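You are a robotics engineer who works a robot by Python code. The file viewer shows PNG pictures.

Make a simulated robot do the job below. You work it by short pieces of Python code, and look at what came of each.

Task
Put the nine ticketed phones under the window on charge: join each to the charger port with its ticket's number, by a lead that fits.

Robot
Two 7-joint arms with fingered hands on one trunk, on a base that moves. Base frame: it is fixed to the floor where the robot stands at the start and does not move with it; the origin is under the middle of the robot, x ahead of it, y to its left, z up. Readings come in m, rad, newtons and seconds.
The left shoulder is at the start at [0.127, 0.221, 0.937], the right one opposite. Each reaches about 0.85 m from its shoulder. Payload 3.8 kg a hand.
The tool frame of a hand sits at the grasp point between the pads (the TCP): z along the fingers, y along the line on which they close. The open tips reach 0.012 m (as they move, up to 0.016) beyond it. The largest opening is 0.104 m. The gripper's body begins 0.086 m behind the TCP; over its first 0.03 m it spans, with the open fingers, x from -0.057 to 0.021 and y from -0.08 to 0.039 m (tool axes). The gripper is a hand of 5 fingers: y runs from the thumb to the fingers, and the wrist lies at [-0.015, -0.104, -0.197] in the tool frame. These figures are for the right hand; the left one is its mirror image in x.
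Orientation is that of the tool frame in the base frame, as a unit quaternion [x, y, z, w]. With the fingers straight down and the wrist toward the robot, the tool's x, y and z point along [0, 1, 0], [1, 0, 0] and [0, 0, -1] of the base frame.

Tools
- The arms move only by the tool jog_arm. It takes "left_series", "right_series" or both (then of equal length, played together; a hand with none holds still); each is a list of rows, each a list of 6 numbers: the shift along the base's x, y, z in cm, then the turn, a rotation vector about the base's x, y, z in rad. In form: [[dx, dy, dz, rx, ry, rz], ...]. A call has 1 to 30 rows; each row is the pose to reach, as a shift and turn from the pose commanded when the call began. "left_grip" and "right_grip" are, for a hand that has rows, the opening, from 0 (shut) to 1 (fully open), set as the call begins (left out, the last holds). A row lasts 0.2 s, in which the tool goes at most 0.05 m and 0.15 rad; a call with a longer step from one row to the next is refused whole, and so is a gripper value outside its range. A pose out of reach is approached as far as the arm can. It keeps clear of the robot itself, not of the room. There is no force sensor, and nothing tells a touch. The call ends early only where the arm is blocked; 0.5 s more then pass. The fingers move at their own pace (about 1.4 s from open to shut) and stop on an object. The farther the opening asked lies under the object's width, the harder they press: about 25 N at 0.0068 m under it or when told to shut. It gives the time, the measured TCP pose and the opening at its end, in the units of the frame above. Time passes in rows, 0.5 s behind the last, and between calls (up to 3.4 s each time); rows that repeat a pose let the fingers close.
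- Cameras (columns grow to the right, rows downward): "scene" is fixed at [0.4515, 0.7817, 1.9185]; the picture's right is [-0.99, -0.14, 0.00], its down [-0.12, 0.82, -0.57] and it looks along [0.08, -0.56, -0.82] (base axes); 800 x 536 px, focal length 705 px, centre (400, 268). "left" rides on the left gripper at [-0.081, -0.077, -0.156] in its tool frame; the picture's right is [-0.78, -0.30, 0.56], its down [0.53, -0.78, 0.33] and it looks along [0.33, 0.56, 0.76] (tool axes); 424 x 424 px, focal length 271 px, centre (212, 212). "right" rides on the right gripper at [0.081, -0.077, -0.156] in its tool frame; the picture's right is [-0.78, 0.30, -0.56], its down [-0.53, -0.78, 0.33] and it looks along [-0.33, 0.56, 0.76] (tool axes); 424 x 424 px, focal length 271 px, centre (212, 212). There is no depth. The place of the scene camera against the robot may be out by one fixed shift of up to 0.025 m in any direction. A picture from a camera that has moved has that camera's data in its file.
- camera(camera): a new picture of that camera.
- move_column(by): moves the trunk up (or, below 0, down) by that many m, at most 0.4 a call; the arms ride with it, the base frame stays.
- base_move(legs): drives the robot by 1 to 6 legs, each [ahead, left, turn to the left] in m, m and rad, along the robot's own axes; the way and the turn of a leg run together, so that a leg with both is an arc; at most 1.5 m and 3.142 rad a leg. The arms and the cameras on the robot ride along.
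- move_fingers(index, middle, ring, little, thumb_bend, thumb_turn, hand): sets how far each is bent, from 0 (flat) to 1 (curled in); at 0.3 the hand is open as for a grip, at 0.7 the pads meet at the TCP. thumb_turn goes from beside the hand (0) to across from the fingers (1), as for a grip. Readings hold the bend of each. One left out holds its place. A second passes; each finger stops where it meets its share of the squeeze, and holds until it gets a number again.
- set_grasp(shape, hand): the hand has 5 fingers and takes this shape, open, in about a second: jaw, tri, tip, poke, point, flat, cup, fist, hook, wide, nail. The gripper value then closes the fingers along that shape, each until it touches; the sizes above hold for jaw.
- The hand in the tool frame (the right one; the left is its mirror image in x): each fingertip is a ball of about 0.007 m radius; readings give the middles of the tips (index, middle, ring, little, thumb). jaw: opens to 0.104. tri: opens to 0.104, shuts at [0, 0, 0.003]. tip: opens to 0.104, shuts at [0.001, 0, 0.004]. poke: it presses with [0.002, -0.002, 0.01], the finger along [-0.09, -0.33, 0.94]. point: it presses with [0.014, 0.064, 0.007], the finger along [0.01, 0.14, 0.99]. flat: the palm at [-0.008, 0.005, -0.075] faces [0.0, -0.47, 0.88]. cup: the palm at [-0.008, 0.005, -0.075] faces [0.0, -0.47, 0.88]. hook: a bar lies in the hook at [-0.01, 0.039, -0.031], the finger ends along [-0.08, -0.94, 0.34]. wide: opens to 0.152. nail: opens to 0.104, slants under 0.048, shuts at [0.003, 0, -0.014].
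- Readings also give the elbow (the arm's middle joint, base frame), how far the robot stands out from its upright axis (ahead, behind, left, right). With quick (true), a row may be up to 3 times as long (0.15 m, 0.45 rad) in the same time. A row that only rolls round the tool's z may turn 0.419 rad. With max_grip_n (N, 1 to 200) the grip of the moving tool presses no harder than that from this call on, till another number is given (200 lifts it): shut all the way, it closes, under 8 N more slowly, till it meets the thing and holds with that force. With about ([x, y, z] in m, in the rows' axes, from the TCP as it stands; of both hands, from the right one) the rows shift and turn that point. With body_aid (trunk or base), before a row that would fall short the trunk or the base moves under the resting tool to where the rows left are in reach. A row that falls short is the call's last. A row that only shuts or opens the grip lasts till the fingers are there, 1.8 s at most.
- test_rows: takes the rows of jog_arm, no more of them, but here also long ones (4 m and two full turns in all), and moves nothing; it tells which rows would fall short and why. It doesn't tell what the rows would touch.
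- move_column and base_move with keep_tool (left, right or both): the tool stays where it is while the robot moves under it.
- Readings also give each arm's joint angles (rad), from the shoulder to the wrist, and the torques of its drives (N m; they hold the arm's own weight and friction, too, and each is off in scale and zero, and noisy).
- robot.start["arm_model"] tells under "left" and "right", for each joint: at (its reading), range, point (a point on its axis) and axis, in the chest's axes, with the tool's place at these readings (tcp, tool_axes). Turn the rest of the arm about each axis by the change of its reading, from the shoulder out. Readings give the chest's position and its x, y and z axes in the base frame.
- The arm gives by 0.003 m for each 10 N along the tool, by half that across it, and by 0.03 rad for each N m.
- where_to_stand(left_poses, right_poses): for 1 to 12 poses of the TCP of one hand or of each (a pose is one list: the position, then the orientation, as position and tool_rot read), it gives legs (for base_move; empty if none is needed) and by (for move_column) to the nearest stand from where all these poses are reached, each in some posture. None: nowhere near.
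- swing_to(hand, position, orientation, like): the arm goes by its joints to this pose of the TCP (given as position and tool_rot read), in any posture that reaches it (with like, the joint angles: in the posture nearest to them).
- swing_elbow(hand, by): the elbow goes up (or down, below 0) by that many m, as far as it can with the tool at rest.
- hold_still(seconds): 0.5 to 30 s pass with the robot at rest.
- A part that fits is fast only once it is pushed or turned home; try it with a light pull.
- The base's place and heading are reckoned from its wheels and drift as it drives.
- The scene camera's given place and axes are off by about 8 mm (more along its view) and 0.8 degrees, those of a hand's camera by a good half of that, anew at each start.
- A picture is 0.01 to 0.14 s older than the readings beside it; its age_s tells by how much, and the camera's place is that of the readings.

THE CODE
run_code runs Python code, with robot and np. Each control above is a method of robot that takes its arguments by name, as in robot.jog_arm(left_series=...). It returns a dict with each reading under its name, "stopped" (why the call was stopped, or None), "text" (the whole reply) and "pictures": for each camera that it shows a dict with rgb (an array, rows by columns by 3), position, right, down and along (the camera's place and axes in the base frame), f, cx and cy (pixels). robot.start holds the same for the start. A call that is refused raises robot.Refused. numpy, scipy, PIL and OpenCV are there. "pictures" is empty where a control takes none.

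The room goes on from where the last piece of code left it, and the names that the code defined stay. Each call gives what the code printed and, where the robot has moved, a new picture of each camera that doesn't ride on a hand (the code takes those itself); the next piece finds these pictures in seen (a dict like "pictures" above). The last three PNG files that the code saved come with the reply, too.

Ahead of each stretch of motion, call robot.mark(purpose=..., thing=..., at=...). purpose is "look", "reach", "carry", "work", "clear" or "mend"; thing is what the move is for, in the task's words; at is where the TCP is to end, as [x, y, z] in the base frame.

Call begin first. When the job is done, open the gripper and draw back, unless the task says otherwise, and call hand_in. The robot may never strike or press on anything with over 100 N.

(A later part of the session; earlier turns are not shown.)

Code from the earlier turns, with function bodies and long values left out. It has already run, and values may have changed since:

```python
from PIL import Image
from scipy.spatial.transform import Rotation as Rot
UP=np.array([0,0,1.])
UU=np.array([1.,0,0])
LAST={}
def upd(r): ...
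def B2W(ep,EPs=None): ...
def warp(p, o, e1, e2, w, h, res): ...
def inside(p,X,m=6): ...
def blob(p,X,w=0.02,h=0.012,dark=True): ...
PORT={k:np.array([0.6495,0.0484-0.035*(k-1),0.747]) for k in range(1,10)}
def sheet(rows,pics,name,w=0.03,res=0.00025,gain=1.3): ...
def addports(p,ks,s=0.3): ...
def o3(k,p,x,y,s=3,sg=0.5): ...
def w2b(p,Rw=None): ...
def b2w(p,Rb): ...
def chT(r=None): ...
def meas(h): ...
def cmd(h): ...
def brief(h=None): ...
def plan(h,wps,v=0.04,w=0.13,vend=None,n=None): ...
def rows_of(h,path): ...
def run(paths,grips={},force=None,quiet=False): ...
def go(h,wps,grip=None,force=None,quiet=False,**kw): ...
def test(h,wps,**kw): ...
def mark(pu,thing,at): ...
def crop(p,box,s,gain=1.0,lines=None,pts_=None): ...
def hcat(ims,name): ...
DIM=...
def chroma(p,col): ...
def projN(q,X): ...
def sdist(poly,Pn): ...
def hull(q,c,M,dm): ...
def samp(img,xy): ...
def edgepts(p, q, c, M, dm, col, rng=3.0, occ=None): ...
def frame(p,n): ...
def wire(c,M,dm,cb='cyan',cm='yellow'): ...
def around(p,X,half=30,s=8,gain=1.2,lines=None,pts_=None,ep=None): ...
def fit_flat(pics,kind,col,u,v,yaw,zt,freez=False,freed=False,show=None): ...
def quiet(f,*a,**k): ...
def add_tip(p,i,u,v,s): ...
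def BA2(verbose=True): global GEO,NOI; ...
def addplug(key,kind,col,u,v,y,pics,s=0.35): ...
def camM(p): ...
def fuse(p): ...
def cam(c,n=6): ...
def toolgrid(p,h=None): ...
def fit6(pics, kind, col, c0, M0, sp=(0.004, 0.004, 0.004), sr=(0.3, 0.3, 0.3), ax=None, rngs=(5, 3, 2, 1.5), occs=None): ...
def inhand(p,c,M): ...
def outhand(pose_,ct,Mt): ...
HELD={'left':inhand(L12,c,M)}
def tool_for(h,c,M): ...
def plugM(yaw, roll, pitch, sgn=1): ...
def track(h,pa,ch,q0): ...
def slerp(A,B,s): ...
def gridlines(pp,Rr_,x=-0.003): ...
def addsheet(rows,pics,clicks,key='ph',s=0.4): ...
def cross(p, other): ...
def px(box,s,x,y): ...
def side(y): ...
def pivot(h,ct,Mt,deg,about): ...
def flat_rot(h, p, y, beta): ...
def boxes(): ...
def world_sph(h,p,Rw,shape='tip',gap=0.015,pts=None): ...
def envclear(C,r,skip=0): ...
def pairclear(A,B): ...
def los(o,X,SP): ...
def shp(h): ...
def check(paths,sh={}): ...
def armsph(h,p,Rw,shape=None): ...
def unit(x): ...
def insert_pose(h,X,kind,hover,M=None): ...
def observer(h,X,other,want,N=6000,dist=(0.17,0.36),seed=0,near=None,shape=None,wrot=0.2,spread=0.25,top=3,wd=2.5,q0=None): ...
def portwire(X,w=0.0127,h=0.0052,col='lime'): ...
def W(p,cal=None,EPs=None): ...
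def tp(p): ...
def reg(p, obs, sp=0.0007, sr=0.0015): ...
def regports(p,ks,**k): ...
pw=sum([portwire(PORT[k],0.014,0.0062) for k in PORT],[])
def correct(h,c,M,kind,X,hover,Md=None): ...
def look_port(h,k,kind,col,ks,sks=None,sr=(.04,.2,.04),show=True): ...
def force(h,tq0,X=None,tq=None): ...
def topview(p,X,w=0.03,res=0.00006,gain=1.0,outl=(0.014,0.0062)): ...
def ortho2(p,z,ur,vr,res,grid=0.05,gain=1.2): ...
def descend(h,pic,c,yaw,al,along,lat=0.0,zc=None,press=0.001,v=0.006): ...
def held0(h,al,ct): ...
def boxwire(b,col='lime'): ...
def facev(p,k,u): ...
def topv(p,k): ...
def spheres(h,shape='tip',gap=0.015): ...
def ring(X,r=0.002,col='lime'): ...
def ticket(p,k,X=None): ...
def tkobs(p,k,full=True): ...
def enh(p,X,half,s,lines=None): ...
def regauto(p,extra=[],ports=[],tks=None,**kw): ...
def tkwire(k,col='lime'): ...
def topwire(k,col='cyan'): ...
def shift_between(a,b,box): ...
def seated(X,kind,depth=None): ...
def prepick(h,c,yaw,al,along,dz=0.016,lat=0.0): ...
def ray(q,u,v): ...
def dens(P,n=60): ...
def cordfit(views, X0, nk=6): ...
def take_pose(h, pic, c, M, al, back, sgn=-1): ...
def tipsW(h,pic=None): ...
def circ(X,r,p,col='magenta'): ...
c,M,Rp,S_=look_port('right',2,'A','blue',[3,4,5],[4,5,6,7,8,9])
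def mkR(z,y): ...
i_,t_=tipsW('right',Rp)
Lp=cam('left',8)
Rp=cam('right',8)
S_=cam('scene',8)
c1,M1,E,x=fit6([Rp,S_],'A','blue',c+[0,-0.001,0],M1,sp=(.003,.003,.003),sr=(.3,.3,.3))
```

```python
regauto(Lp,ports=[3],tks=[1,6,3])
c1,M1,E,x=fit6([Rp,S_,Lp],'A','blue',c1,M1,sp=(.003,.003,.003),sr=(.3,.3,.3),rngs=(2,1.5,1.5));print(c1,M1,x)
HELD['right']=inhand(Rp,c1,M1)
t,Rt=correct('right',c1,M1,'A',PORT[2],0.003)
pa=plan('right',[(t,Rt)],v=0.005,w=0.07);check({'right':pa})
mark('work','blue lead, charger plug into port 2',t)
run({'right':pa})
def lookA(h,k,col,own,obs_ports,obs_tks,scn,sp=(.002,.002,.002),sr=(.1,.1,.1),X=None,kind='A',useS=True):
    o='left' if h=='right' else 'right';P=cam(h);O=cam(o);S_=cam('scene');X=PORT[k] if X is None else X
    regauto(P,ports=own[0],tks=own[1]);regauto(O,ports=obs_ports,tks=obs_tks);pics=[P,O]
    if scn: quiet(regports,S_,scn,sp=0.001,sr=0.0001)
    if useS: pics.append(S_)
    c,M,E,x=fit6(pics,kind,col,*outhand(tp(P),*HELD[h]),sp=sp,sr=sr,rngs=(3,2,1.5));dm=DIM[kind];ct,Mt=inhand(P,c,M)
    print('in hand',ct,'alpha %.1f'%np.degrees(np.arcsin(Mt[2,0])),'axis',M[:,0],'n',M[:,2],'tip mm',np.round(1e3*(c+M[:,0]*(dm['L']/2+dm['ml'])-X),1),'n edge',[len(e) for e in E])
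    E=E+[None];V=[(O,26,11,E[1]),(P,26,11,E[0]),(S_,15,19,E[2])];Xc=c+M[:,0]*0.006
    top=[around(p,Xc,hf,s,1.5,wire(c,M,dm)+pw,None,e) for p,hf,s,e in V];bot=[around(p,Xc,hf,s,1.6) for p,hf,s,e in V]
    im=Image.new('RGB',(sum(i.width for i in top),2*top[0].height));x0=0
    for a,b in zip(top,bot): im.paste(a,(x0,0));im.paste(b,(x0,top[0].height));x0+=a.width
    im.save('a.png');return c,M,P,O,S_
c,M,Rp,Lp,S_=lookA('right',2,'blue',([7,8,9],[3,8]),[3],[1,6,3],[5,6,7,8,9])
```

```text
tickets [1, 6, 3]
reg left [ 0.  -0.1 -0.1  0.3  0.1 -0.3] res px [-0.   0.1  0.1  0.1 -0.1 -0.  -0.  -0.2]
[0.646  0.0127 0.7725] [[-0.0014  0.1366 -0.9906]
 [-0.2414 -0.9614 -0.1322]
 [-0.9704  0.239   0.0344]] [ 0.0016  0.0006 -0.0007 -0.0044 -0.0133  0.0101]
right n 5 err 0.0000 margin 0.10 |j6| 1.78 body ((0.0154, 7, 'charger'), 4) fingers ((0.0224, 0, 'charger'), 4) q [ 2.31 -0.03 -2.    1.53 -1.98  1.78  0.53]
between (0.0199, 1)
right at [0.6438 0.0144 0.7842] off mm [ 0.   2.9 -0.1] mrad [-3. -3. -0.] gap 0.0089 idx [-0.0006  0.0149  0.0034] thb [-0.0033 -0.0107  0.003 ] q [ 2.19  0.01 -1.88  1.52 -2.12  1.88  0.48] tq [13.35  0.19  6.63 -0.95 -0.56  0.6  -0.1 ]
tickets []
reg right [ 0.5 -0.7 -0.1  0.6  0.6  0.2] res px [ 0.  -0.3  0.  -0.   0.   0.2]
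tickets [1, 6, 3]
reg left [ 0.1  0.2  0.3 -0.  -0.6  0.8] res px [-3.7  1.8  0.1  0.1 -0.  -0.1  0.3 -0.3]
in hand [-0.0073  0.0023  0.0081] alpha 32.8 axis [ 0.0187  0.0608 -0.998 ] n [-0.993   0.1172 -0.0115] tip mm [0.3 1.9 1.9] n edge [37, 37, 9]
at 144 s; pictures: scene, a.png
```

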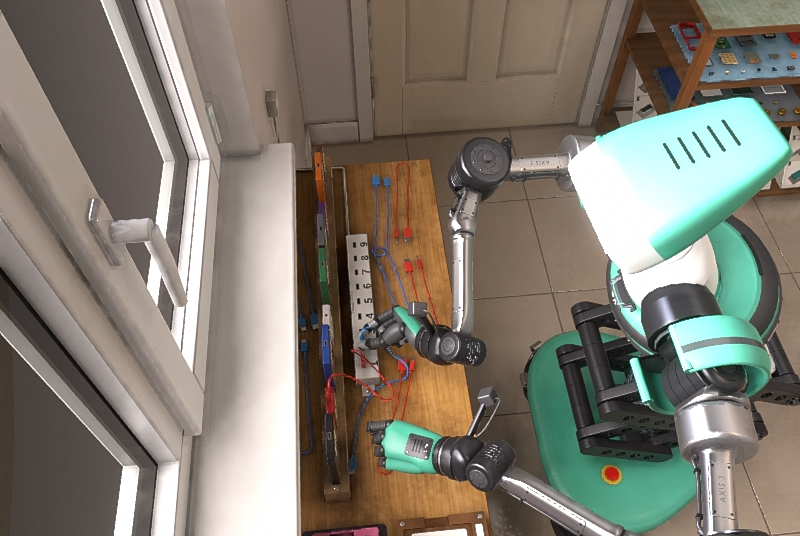

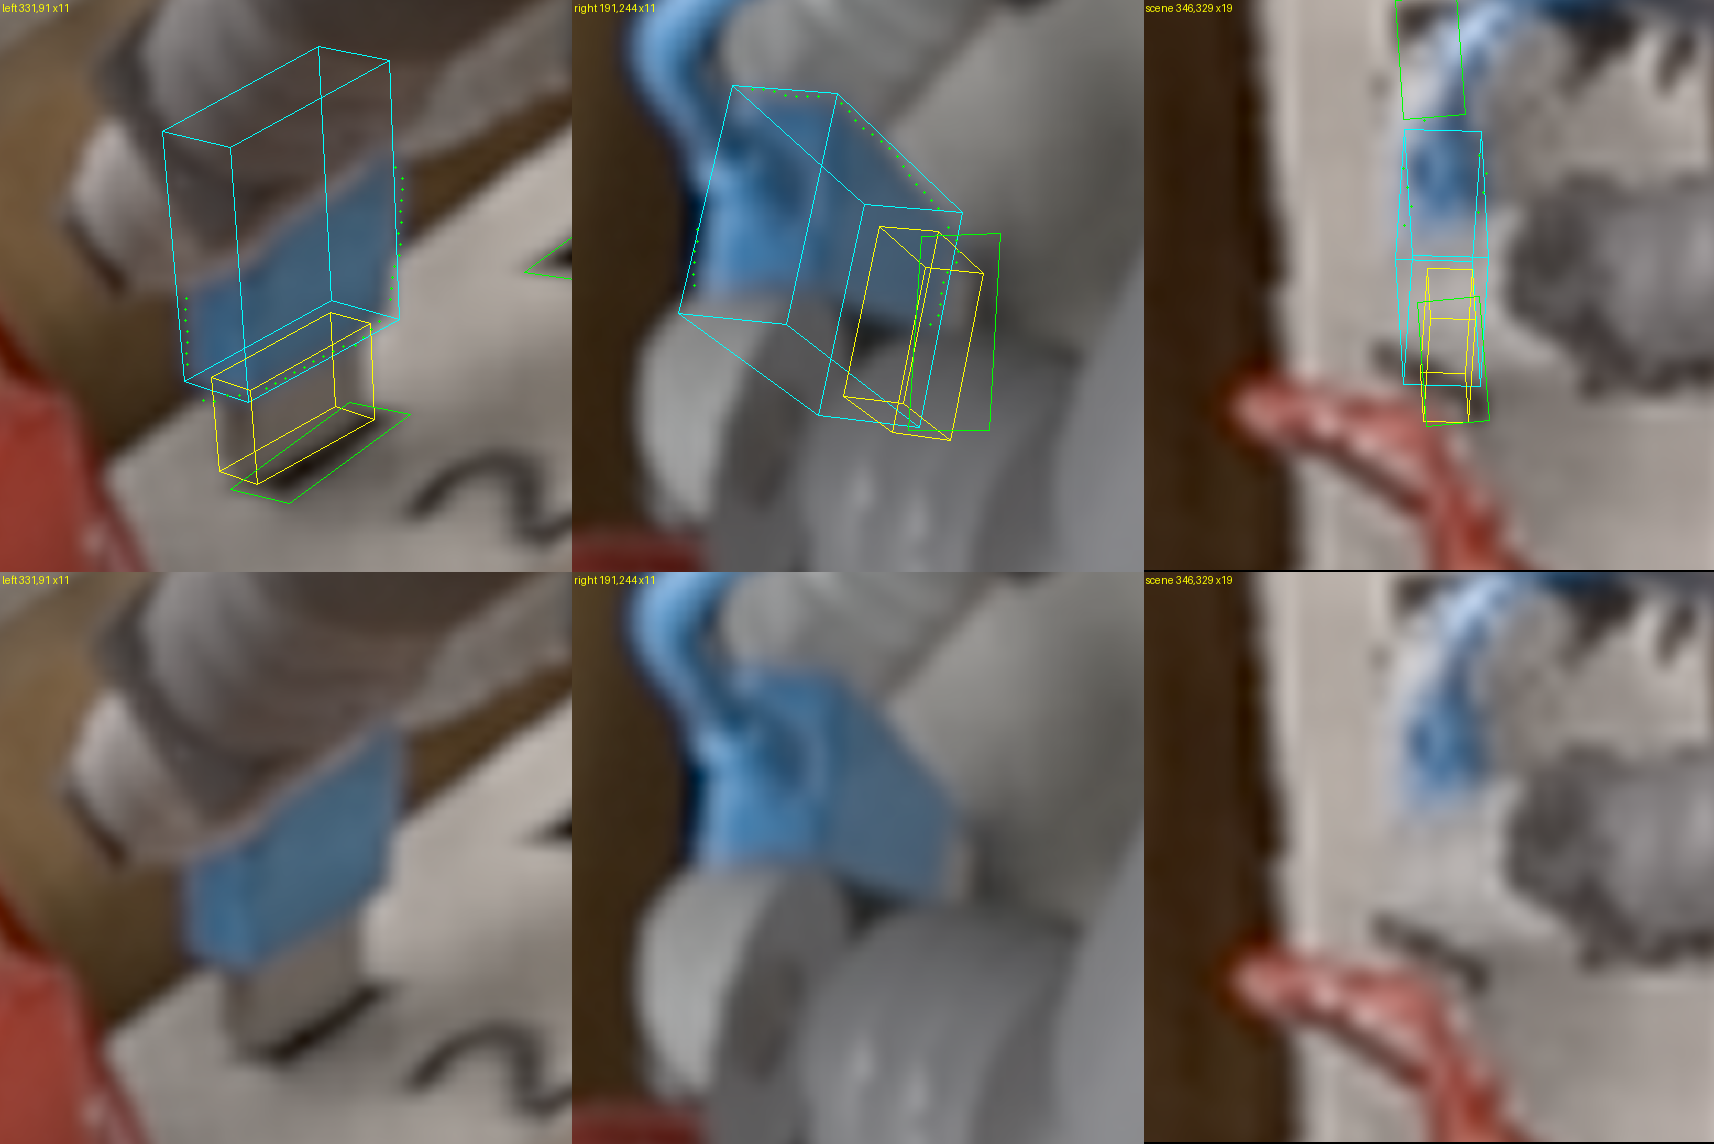

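```python
HELD['right']=inhand(Rp,c,M)
upd(robot.hold_still(seconds=1.0));brief('right')
c,M,Rp,Lp,S_=lookA('right',2,'blue',([7,8,9],[3,8]),[],[1,6,3],[5,6,7,8,9])
```

```text
right at [0.644  0.0144 0.784 ] off mm [ 0.2  2.8 -0.3] mrad [-3. -3. -0.] gap 0.0089 idx [-0.0006  0.0149  0.0034] thb [-0.0033 -0.0107  0.003 ] q [ 2.19  0.01 -1.88  1.52 -2.12  1.88  0.48] tq [13.69 -0.33  6.66 -0.64 -0.54  0.62 -0.04]
tickets []
reg right [ 0.5 -0.8 -0.2  0.7  0.6  0.2] res px [ 0.1 -0.2  0.  -0.  -0.   0.1]
tickets [1, 6, 3]
reg left [ 0.1  0.2 -0.1 -0.1  0.4 -0.2] res px [ 0.   0.1 -0.1  0.   0.1 -0.1]
in hand [-0.0072  0.0025  0.0082] alpha 32.3 axis [ 0.0103  0.0382 -0.9992] n [-0.9927  0.1207 -0.0056] tip mm [0.3 1.1 1.6] n edge [39, 36, 9]
at 145 s; pictures: scene, a.png
```

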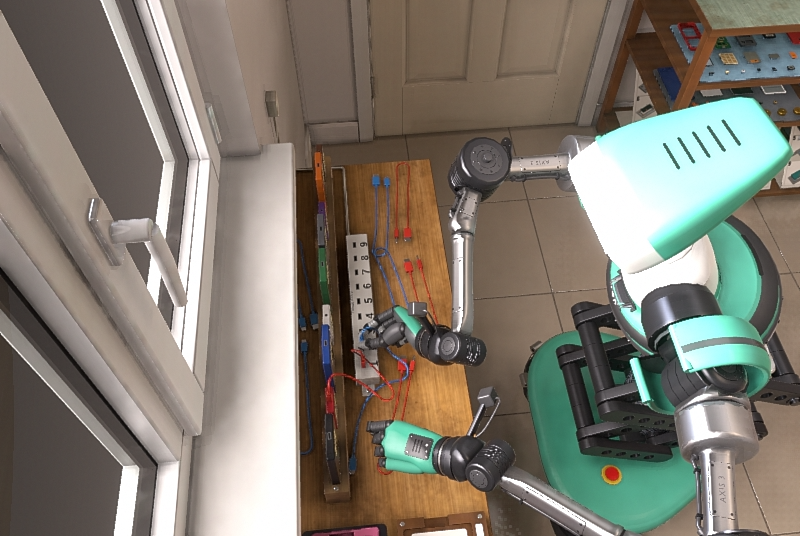

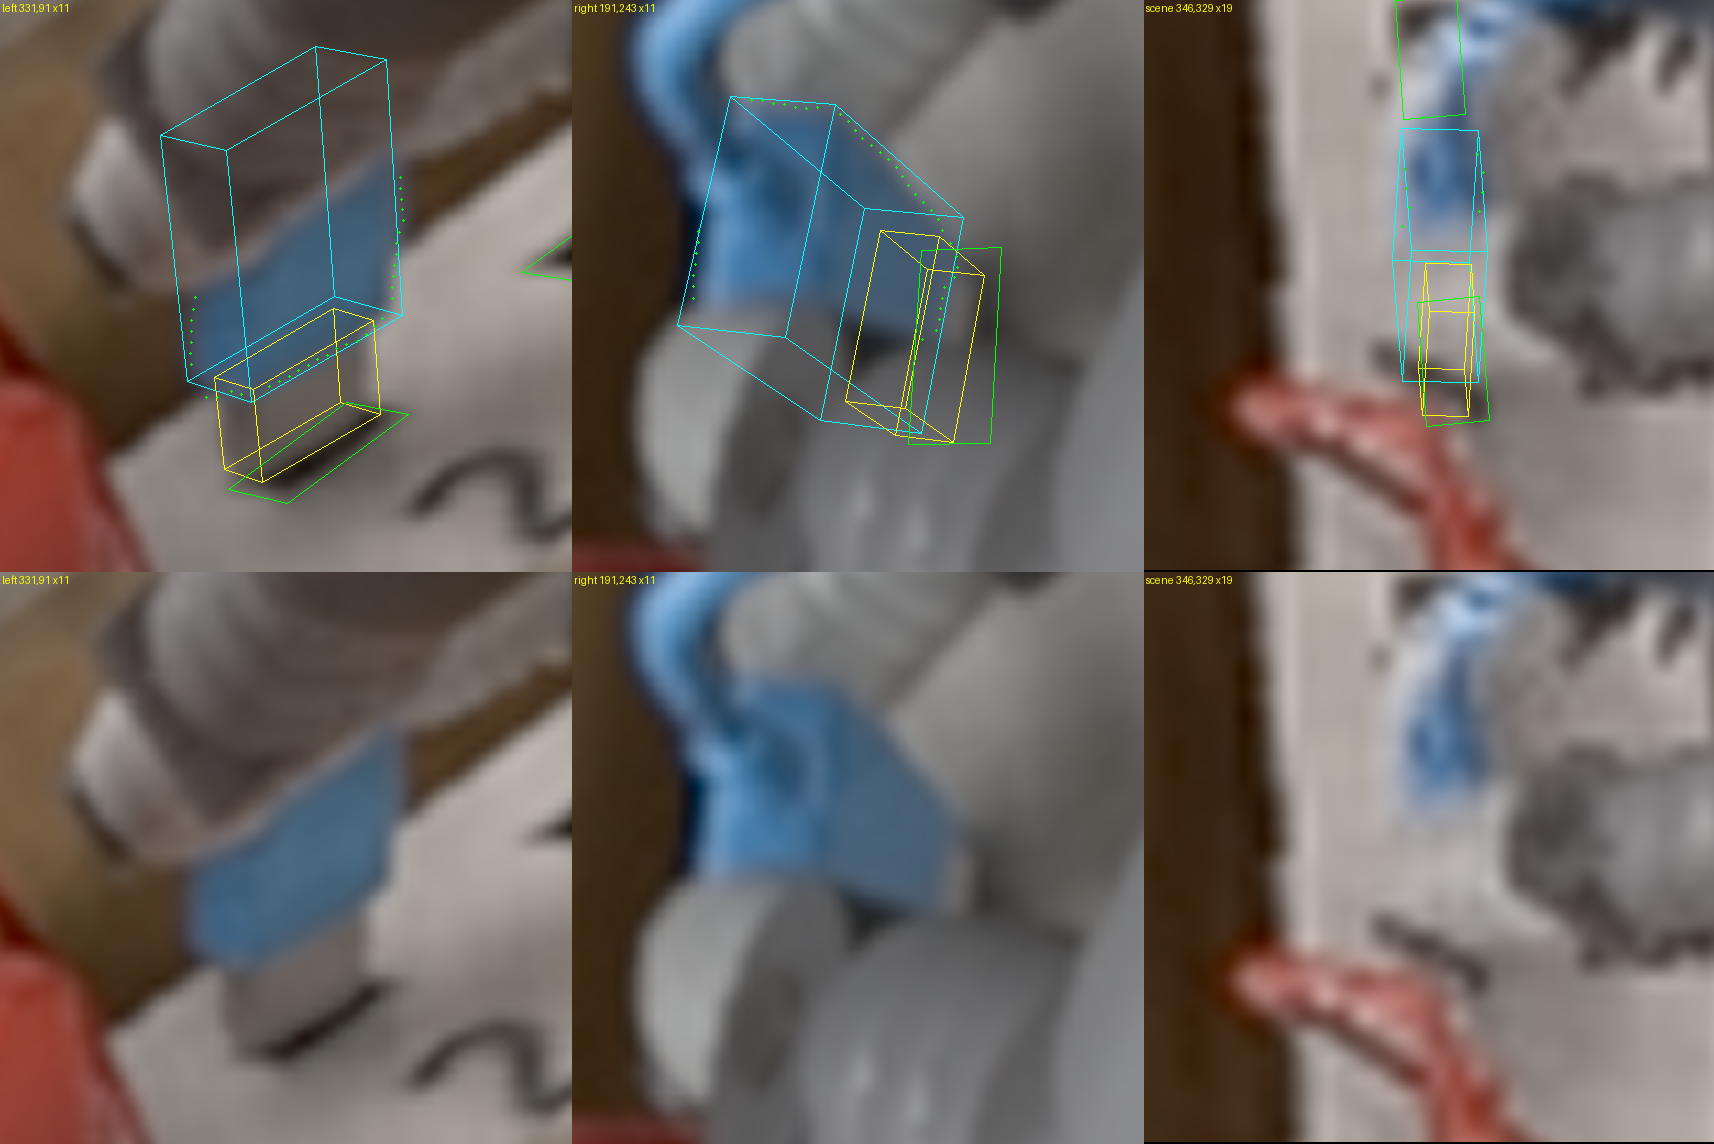

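```python
HELD['right']=inhand(Rp,c,M)
t,Rt=correct('right',c+[0,0.0003,0],M,'A',PORT[2],0.0012)
go('right',[(t,Rt)],v=0.004,w=0.06)
c,M,Rp,Lp,S_=lookA('right',2,'blue',([7,8,9],[3,8]),[],[1,6,3],[5,6,7,8,9])
```

```text
right at [0.6436 0.0112 0.785 ] off mm [-0.3  0.1  1. ] mrad [1. 1. 1.] gap 0.0089 idx [-0.0006  0.0149  0.0034] thb [-0.0033 -0.0107  0.003 ] q [ 2.22  0.06 -1.91  1.61 -2.16  1.82  0.4 ] tq [13.18 -0.19  6.69 -0.96 -0.49  0.68 -0.08]
tickets [3, 8]
reg right [ 0.7 -1.2  1.3 -1.1 -0.2  1.8] res px [-0.   0.1 -0.   0.2 -0.1  0.2  0.  -0.2  0.1 -0.3]
tickets [1, 6, 3]
reg left [ 0.1  0.2 -0.1 -0.1  0.4 -0.1] res px [ 0.   0.1 -0.1  0.   0.1 -0.1]
in hand [-0.0075  0.0023  0.0085] alpha 33.6 axis [ 0.0177  0.0411 -0.999 ] n [-0.9998  0.0005 -0.0177] tip mm [ 1.8 -0.7  2. ] n edge [38, 32, 12]
at 146 s; pictures: scene, a.png
```

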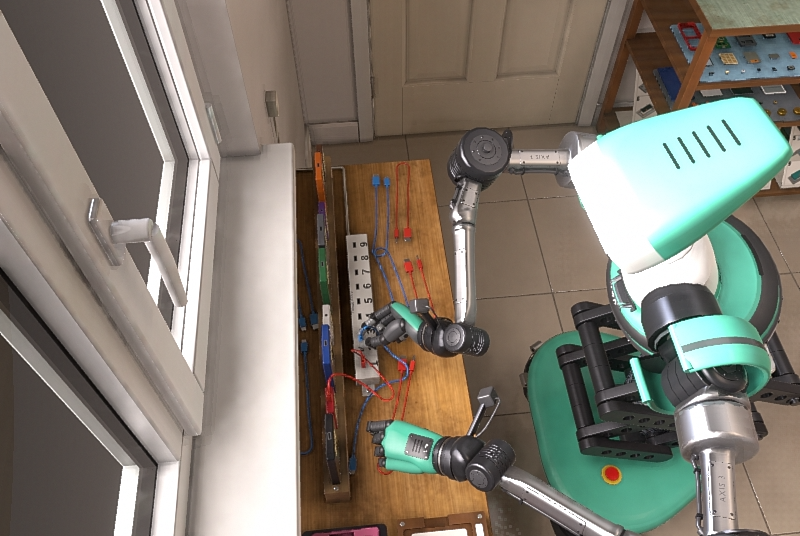

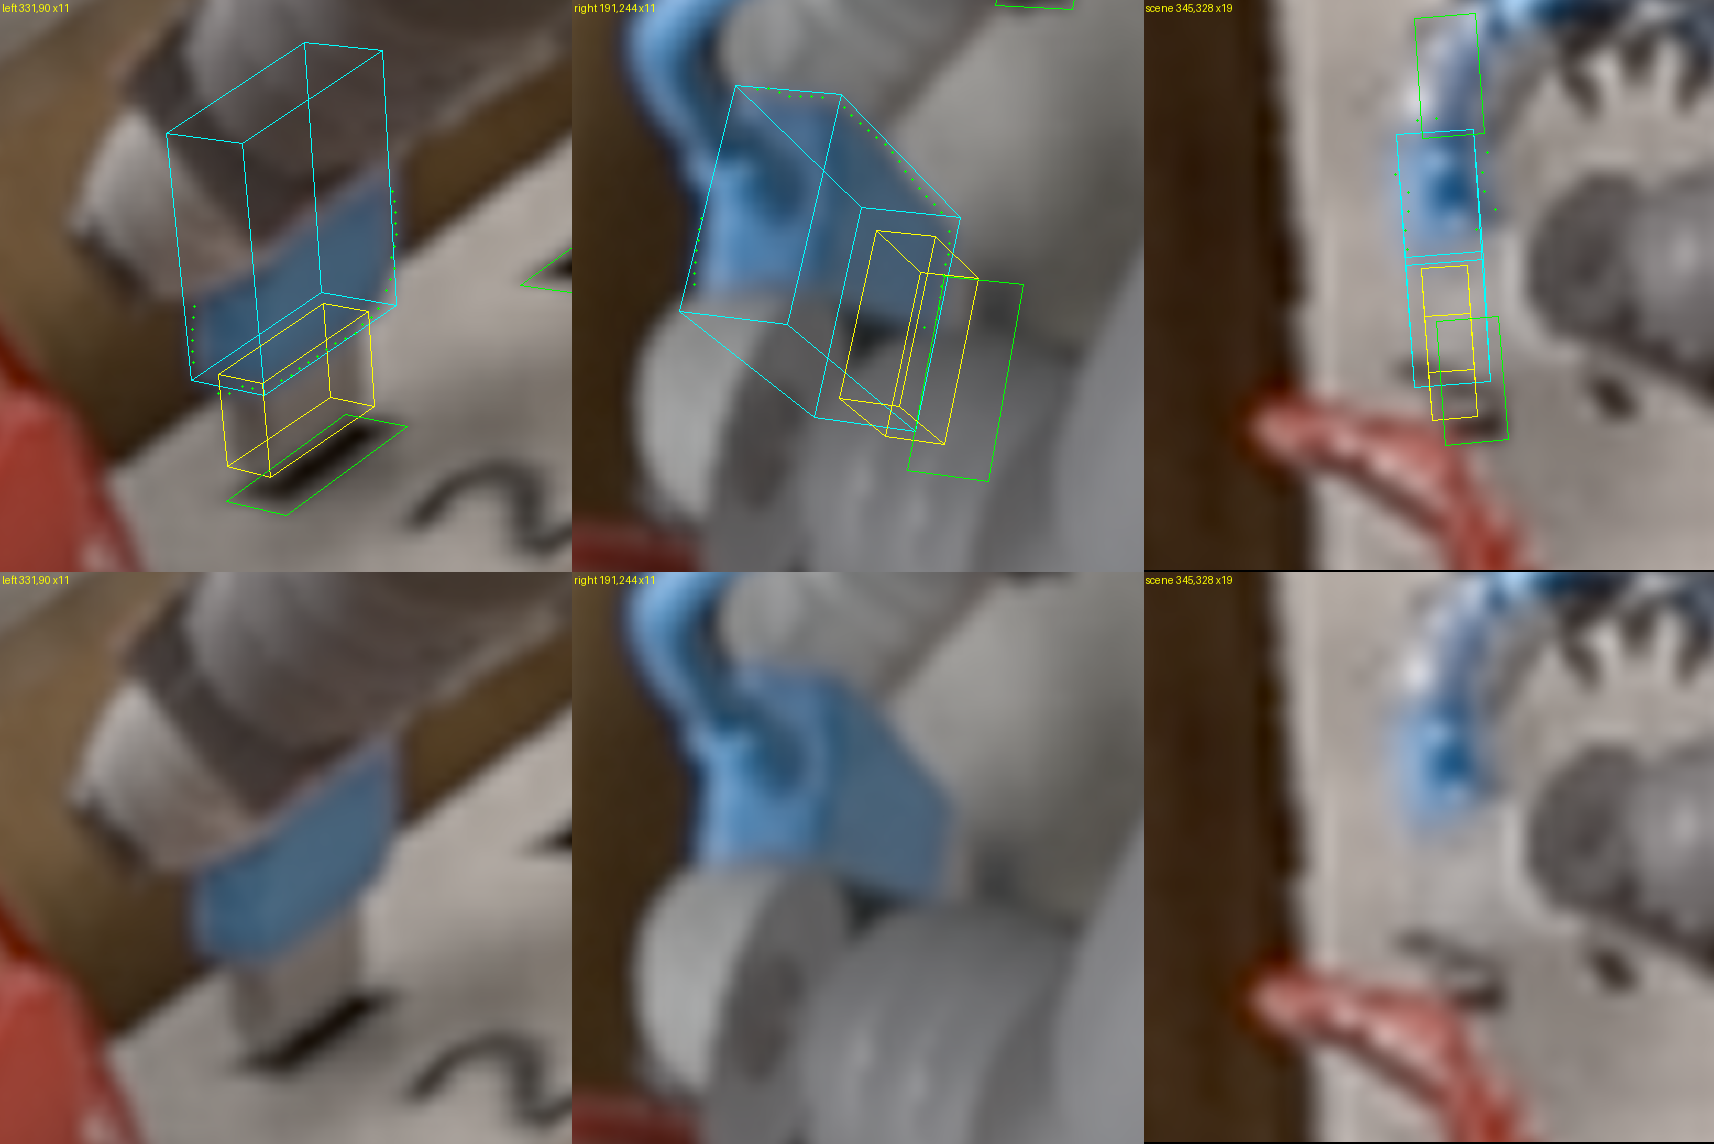

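```python
HELD['right']=inhand(Rp,c,M)
Md=frame([0,-0.01,-1],-UU)
t,Rt=correct('right',c+[-0.0003,0.0006,0],M,'A',PORT[2],0.0008,Md)
go('right',[(t,Rt)],v=0.004,w=0.06)
tq0=np.array(LAST['right_joint torques'])
c,M,Rp,Lp,S_=lookA('right',2,'blue',([7,8,9],[3,8]),[],[1,6,3],[5,6,7,8,9])
```

```text
right at [0.6432 0.0139 0.7824] off mm [ 0.3  1.1 -0.5] mrad [ 1. -0. -3.] gap 0.0089 idx [-0.0006  0.0149  0.0034] thb [-0.0033 -0.0107  0.003 ] q [ 2.22  0.03 -1.92  1.59 -2.14  1.84  0.37] tq [13.48 -0.32  6.66 -1.09 -0.47  0.65 -0.05]
tickets []
reg right [ 0.1 -0.7 -0.1  0.5  0.1 -0. ] res px [ 0.  -0.3  0.  -0.  -0.   0.2]
tickets [1, 6, 3]
reg left [ 0.1  0.3  0.  -0.3  0.1  0.1] res px [ 0.  0. -0. -0.  0.  0.]
in hand [-0.0073  0.003   0.0085] alpha 31.8 axis [-0.0238 -0.0878 -0.9959] n [-0.999   0.0408  0.0203] tip mm [-0.5 -1.1  1.4] n edge [36, 31, 10]
at 147 s; pictures: scene, a.png
```

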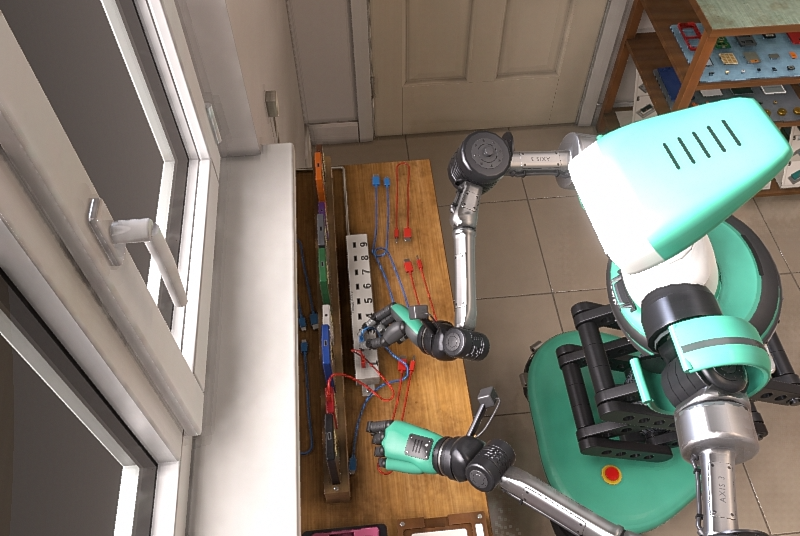

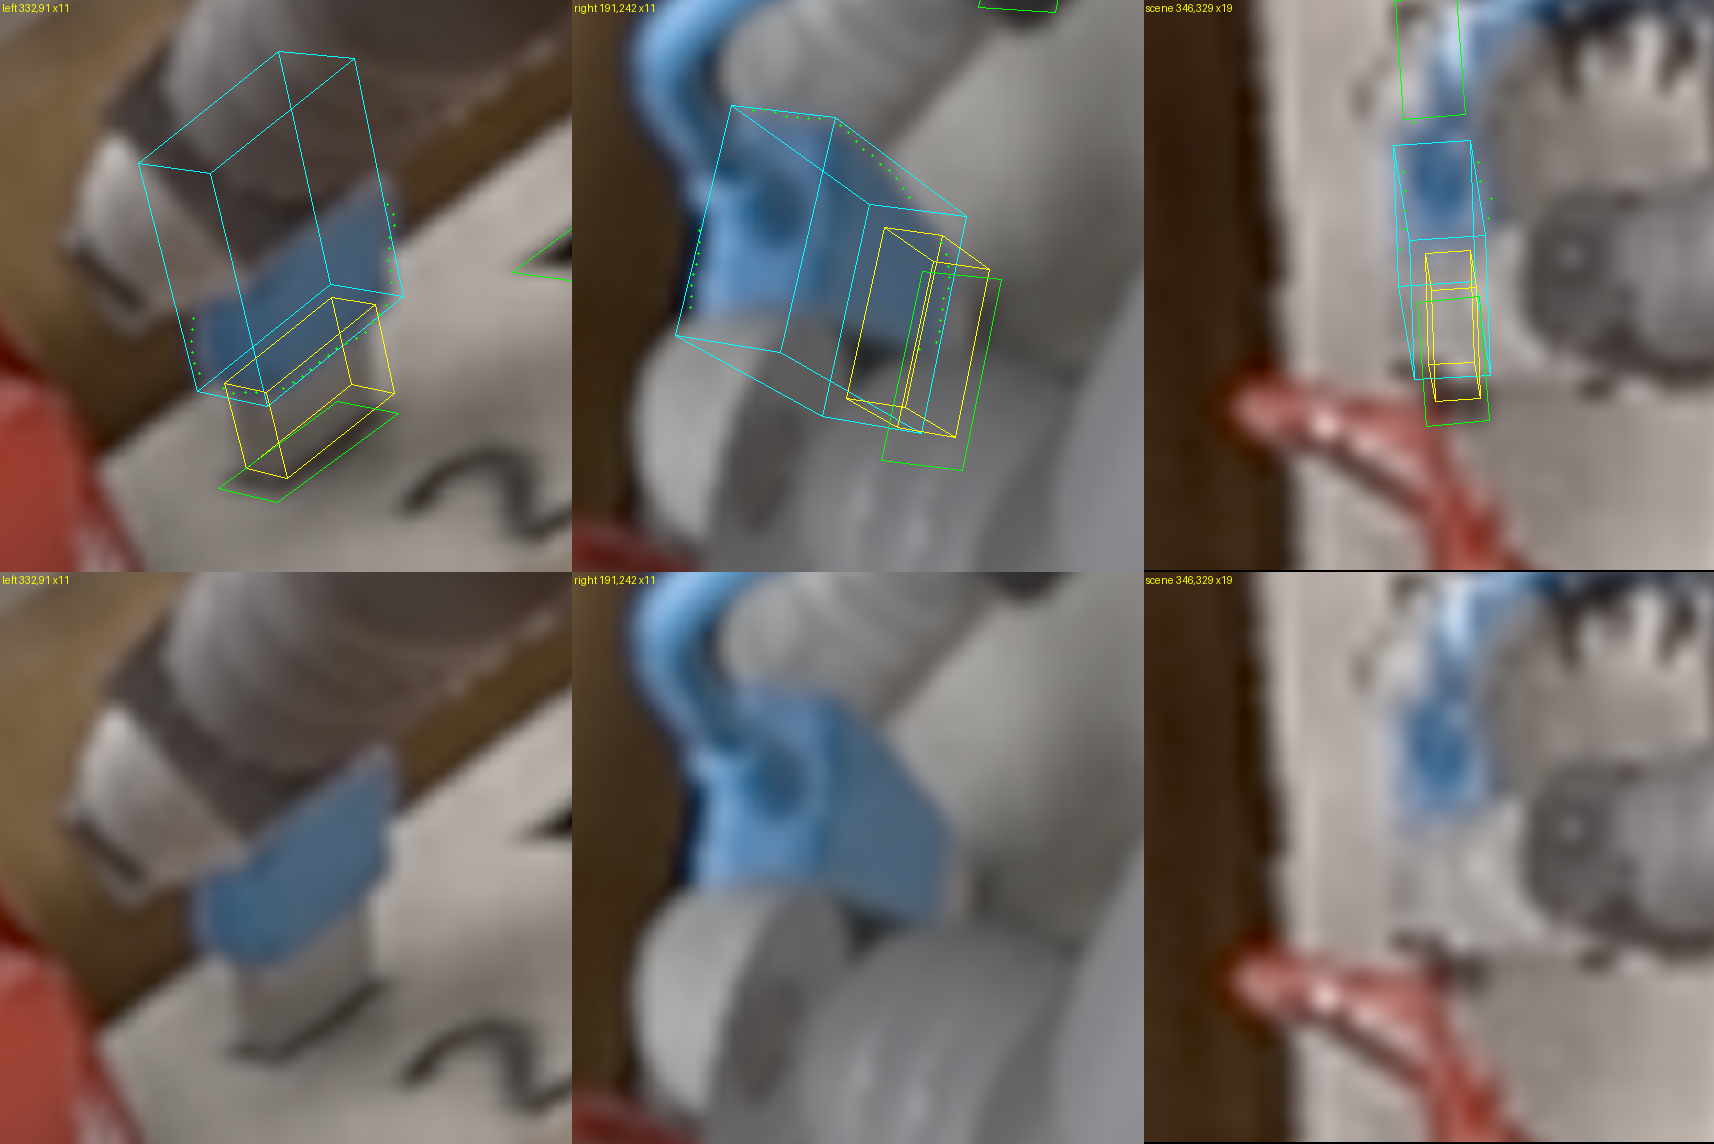

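```python
t,Rt=cmd('right')
go('right',[(t-UP*0.005,Rt)],v=0.002)
print(force('right',tq0,PORT[2]+UP*0.01))
c,M,Rp,Lp,S_=lookA('right',2,'blue',([7,8,9],[]),[],[1,6,3],[5,6,7,8,9],sr=(.05,.05,.04))
```

```text
right at [0.6423 0.0123 0.7792] off mm [-0.6 -0.5  1.3] mrad [ 6. -1. -3.] gap 0.0094 idx [-0.0006  0.0149  0.0034] thb [-0.0022 -0.0103  0.0032] q [ 2.22  0.03 -1.92  1.59 -2.15  1.84  0.37] tq [10.95 -0.61  5.52 -0.24 -0.02 -0.08 -0.15]
(array([-1.3, -1. ,  4.9]), array([-0.2 ,  0.16, -0.17,  0.43, -0.15,  0.01,  0.05]))
tickets []
reg right [ 0.1 -0.1  0.   0.   0.1  0.1] res px [ 0.  -0.1  0.   0.   0.   0.1]
tickets [1, 6, 3]
reg left [ 0.   0.2 -0.1 -0.1  0.3 -0.2] res px [ 0.   0.1 -0.1  0.   0.1 -0.1]
in hand [-0.006   0.0018  0.0077] alpha 31.7 axis [-0.0389  0.0532 -0.9978] n [-0.9991  0.0151  0.0397] tip mm [-1.6  1.3 -0.6] n edge [38, 32, 12]
at 148 s; pictures: scene, a.png
```

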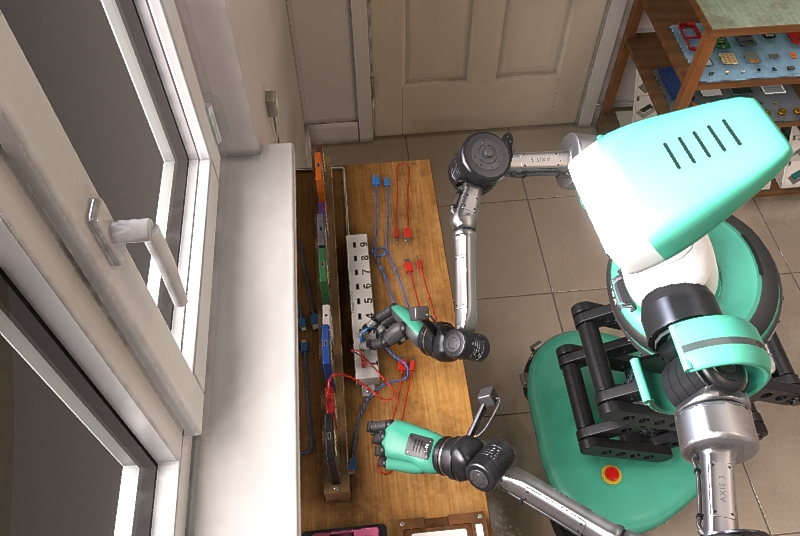

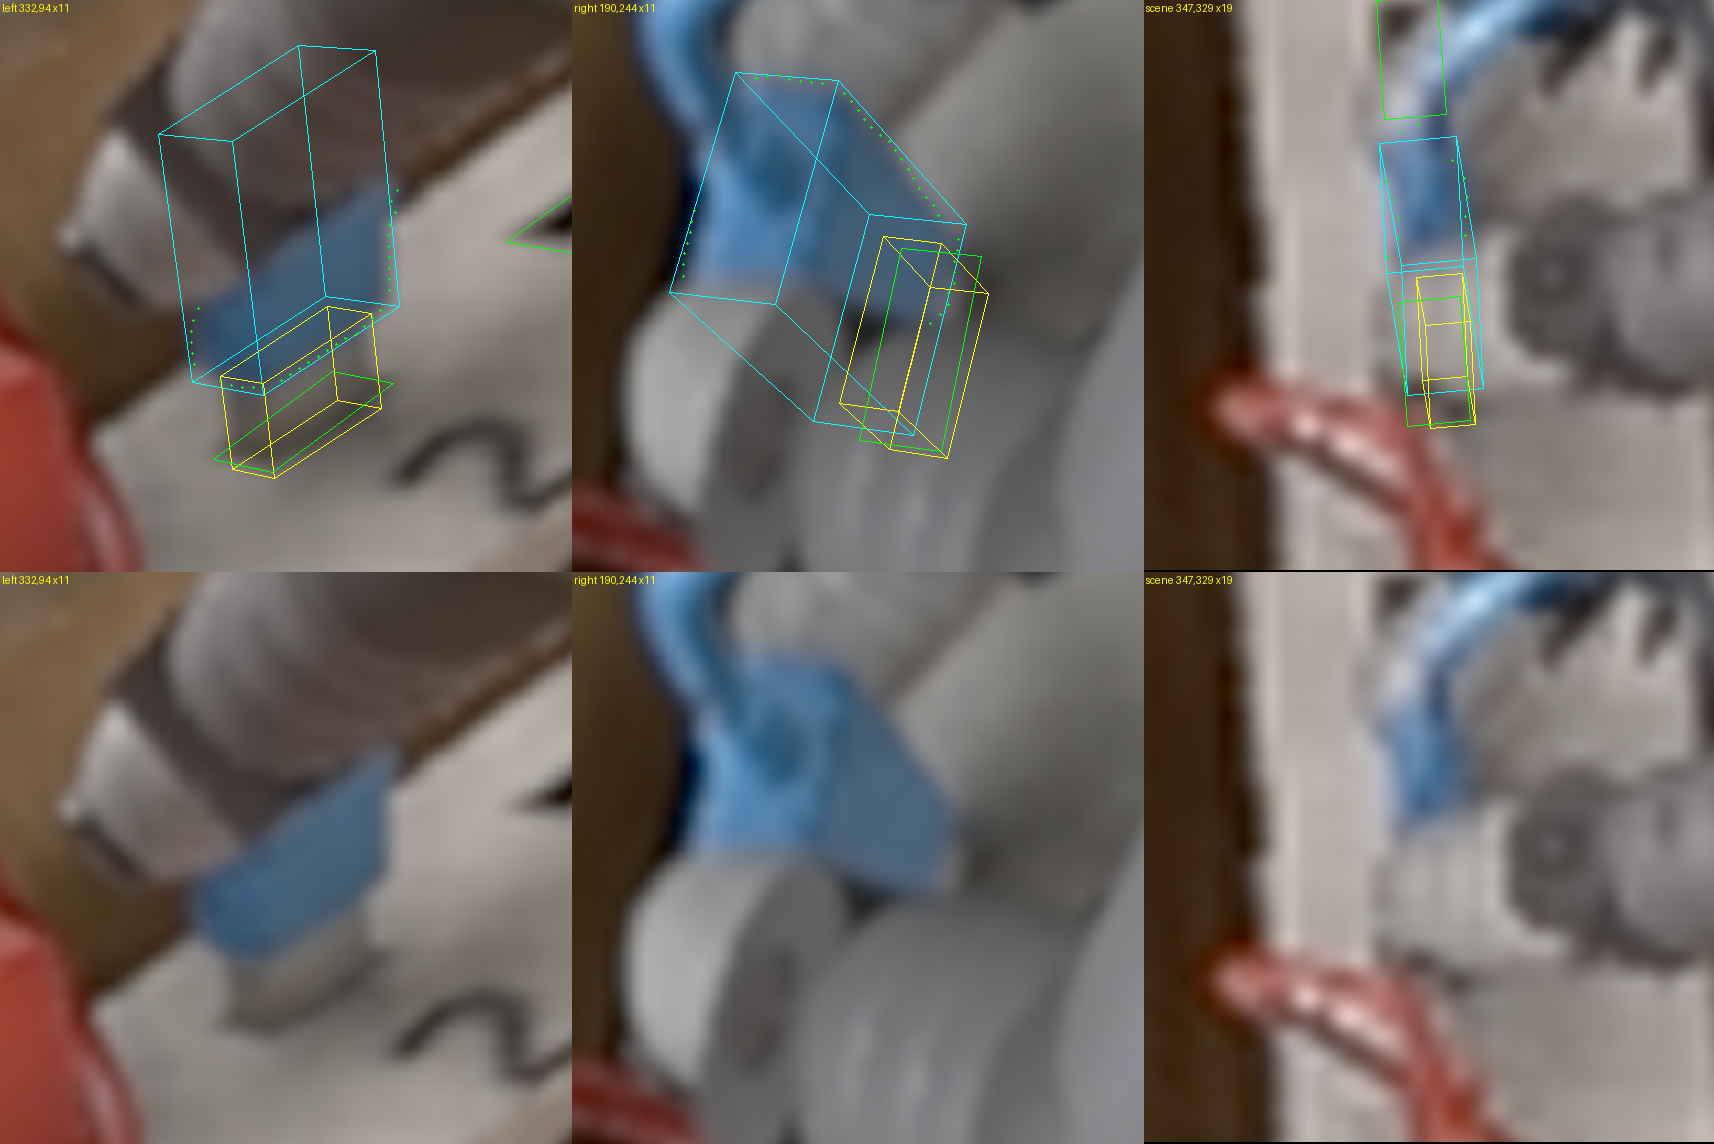

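```python
def pushroll(h,X,dz,roll=0,pitch=0,shift=(0,0,0),v=0.002,force_=None,grip=None):
    # roll>0: plug's top toward +v ; pitch>0: top toward the wall
    t,Rt=cmd(h);dR=Rot.from_euler('xy',[-roll,pitch],degrees=True)
    go(h,[(X+dR.apply(t-X)-UP*dz+np.array(shift),dR*Rt)],v=v,w=0.03,force=force_,grip=grip)
pushroll('right',PORT[2],0.006,2.0)
print(force('right',tq0,PORT[2]+UP*0.01))
c,M,Rp,Lp,S_=lookA('right',2,'blue',([7,8,9],[]),[],[1,6,3],[5,6,7,8,9],sr=(.05,.05,.04))
```

```text
right at [0.642  0.0137 0.776 ] off mm [-0.9 -0.1  4.1] mrad [ 2. -4. -1.] gap 0.0095 idx [-0.0006  0.0149  0.0034] thb [-0.0008 -0.011   0.0033] q [ 2.22  0.01 -1.94  1.57 -2.15  1.85  0.36] tq [ 8.5  -1.81  4.59  0.69  0.69 -0.66 -0.34]
(array([-0.8, -1.9,  9.3]), array([-0.25, -0.26, -0.42,  0.46, -0.24,  0.06,  0.05]))
tickets []
reg right [ 0.1 -0.8 -0.1  0.7  0.2 -0. ] res px [ 0.  -0.2  0.  -0.  -0.   0.1]
tickets [1, 6, 3]
reg left [-0.6 -0.4  0.1  0.4 -0.4 -0.8] res px [ 0.1 -0.  -0.1  0.  -0.1 -0.1]
in hand [-0.005   0.0019  0.0068] alpha 31.3 axis [-0.044   0.0372 -0.9983] n [-0.9983 -0.0395  0.0426] tip mm [-2.   1.1 -2.5] n edge [34, 29, 12]
at 149 s; pictures: scene, a.png
```

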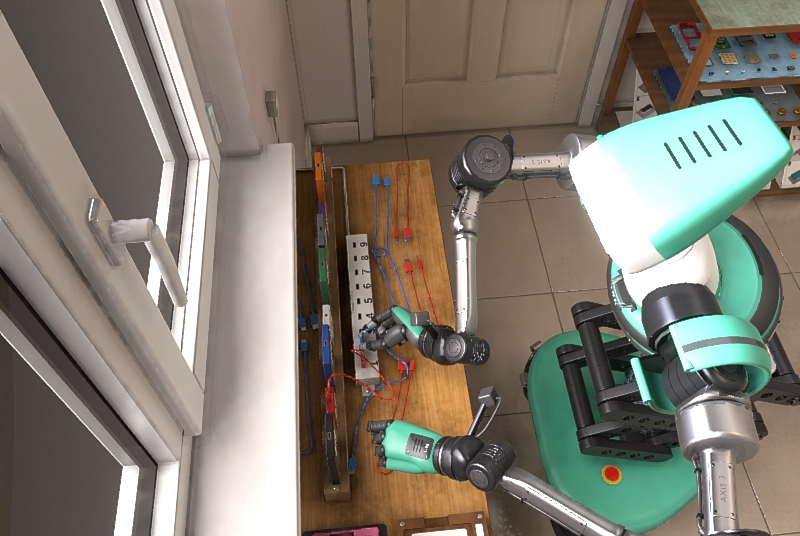

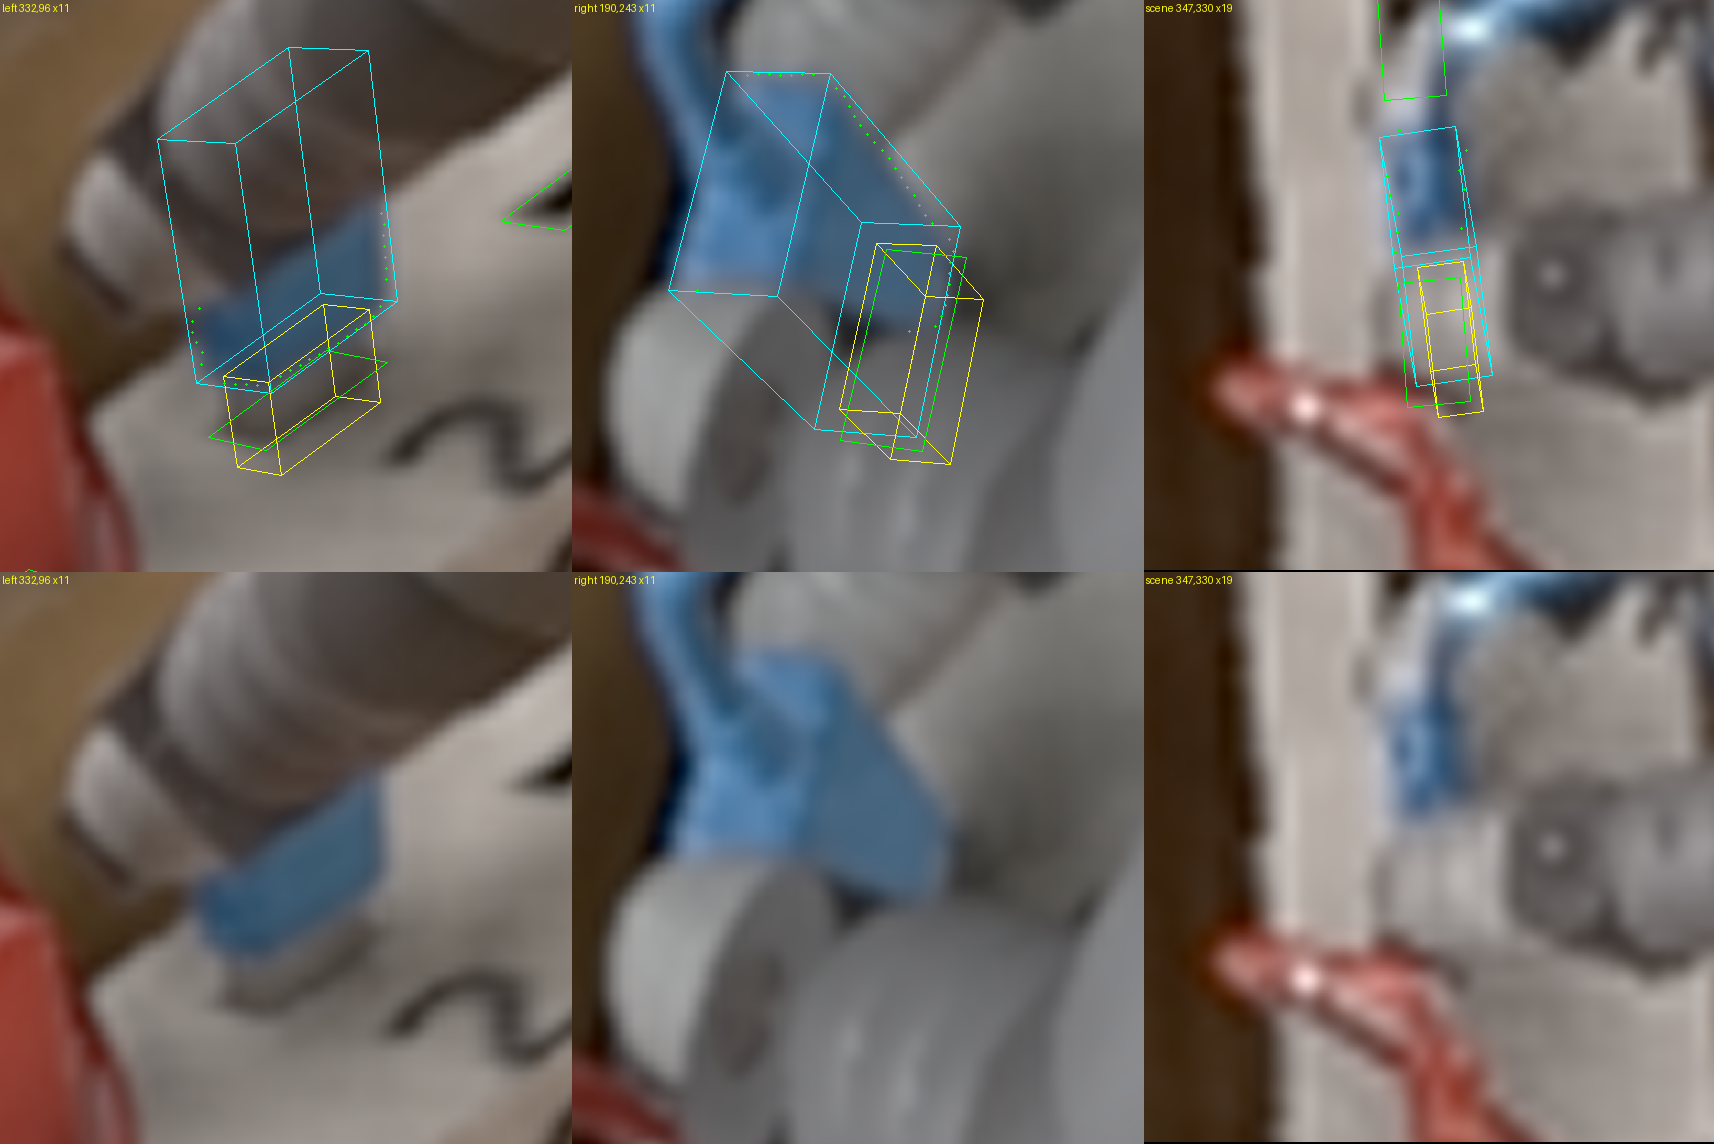

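```python
pushroll('right',PORT[2],0.008,1.0,shift=(0.0006,-0.0003,0),force_=18,grip=0)
print(force('right',tq0,PORT[2]+UP*0.01))
c,M,Rp,Lp,S_=lookA('right',2,'blue',([7,8,9],[]),[],[1,6,3],[5,6,7,8,9],sr=(.05,.05,.04))
```

```text
right at [0.642  0.0168 0.7708] off mm [-1.6  2.9  6.9] mrad [  1. -10.  -1.] gap 0.0086 idx [0.0088 0.011  0.004 ] thb [ 0.0008 -0.0127  0.0038] q [ 2.2  -0.02 -1.96  1.54 -2.16  1.85  0.36] tq [ 6.73  0.8   1.99  0.23  1.73 -0.06 -0.54]
(array([-1.1,  3.7, 13.8]), array([ 0.26, -0.21, -0.5 ,  0.44, -0.21,  0.04, -0.09]))
tickets []
reg right [-0.1 -0.5 -0.1  0.5 -0.1 -0.1] res px [-0.1 -0.1  0.  -0.   0.   0.1]
tickets [1, 6, 3]
reg left [-0.6 -0.4  0.2  0.3 -0.5 -0.8] res px [ 0.1 -0.  -0.1  0.  -0.1 -0.1]
in hand [-0.0074  0.0033  0.0103] alpha 32.0 axis [-0.016  -0.0926 -0.9956] n [-0.9998 -0.0071  0.0167] tip mm [  0.9   0.9 -12.5] n edge [16, 3, 9]
at 151 s; pictures: scene, a.png
```

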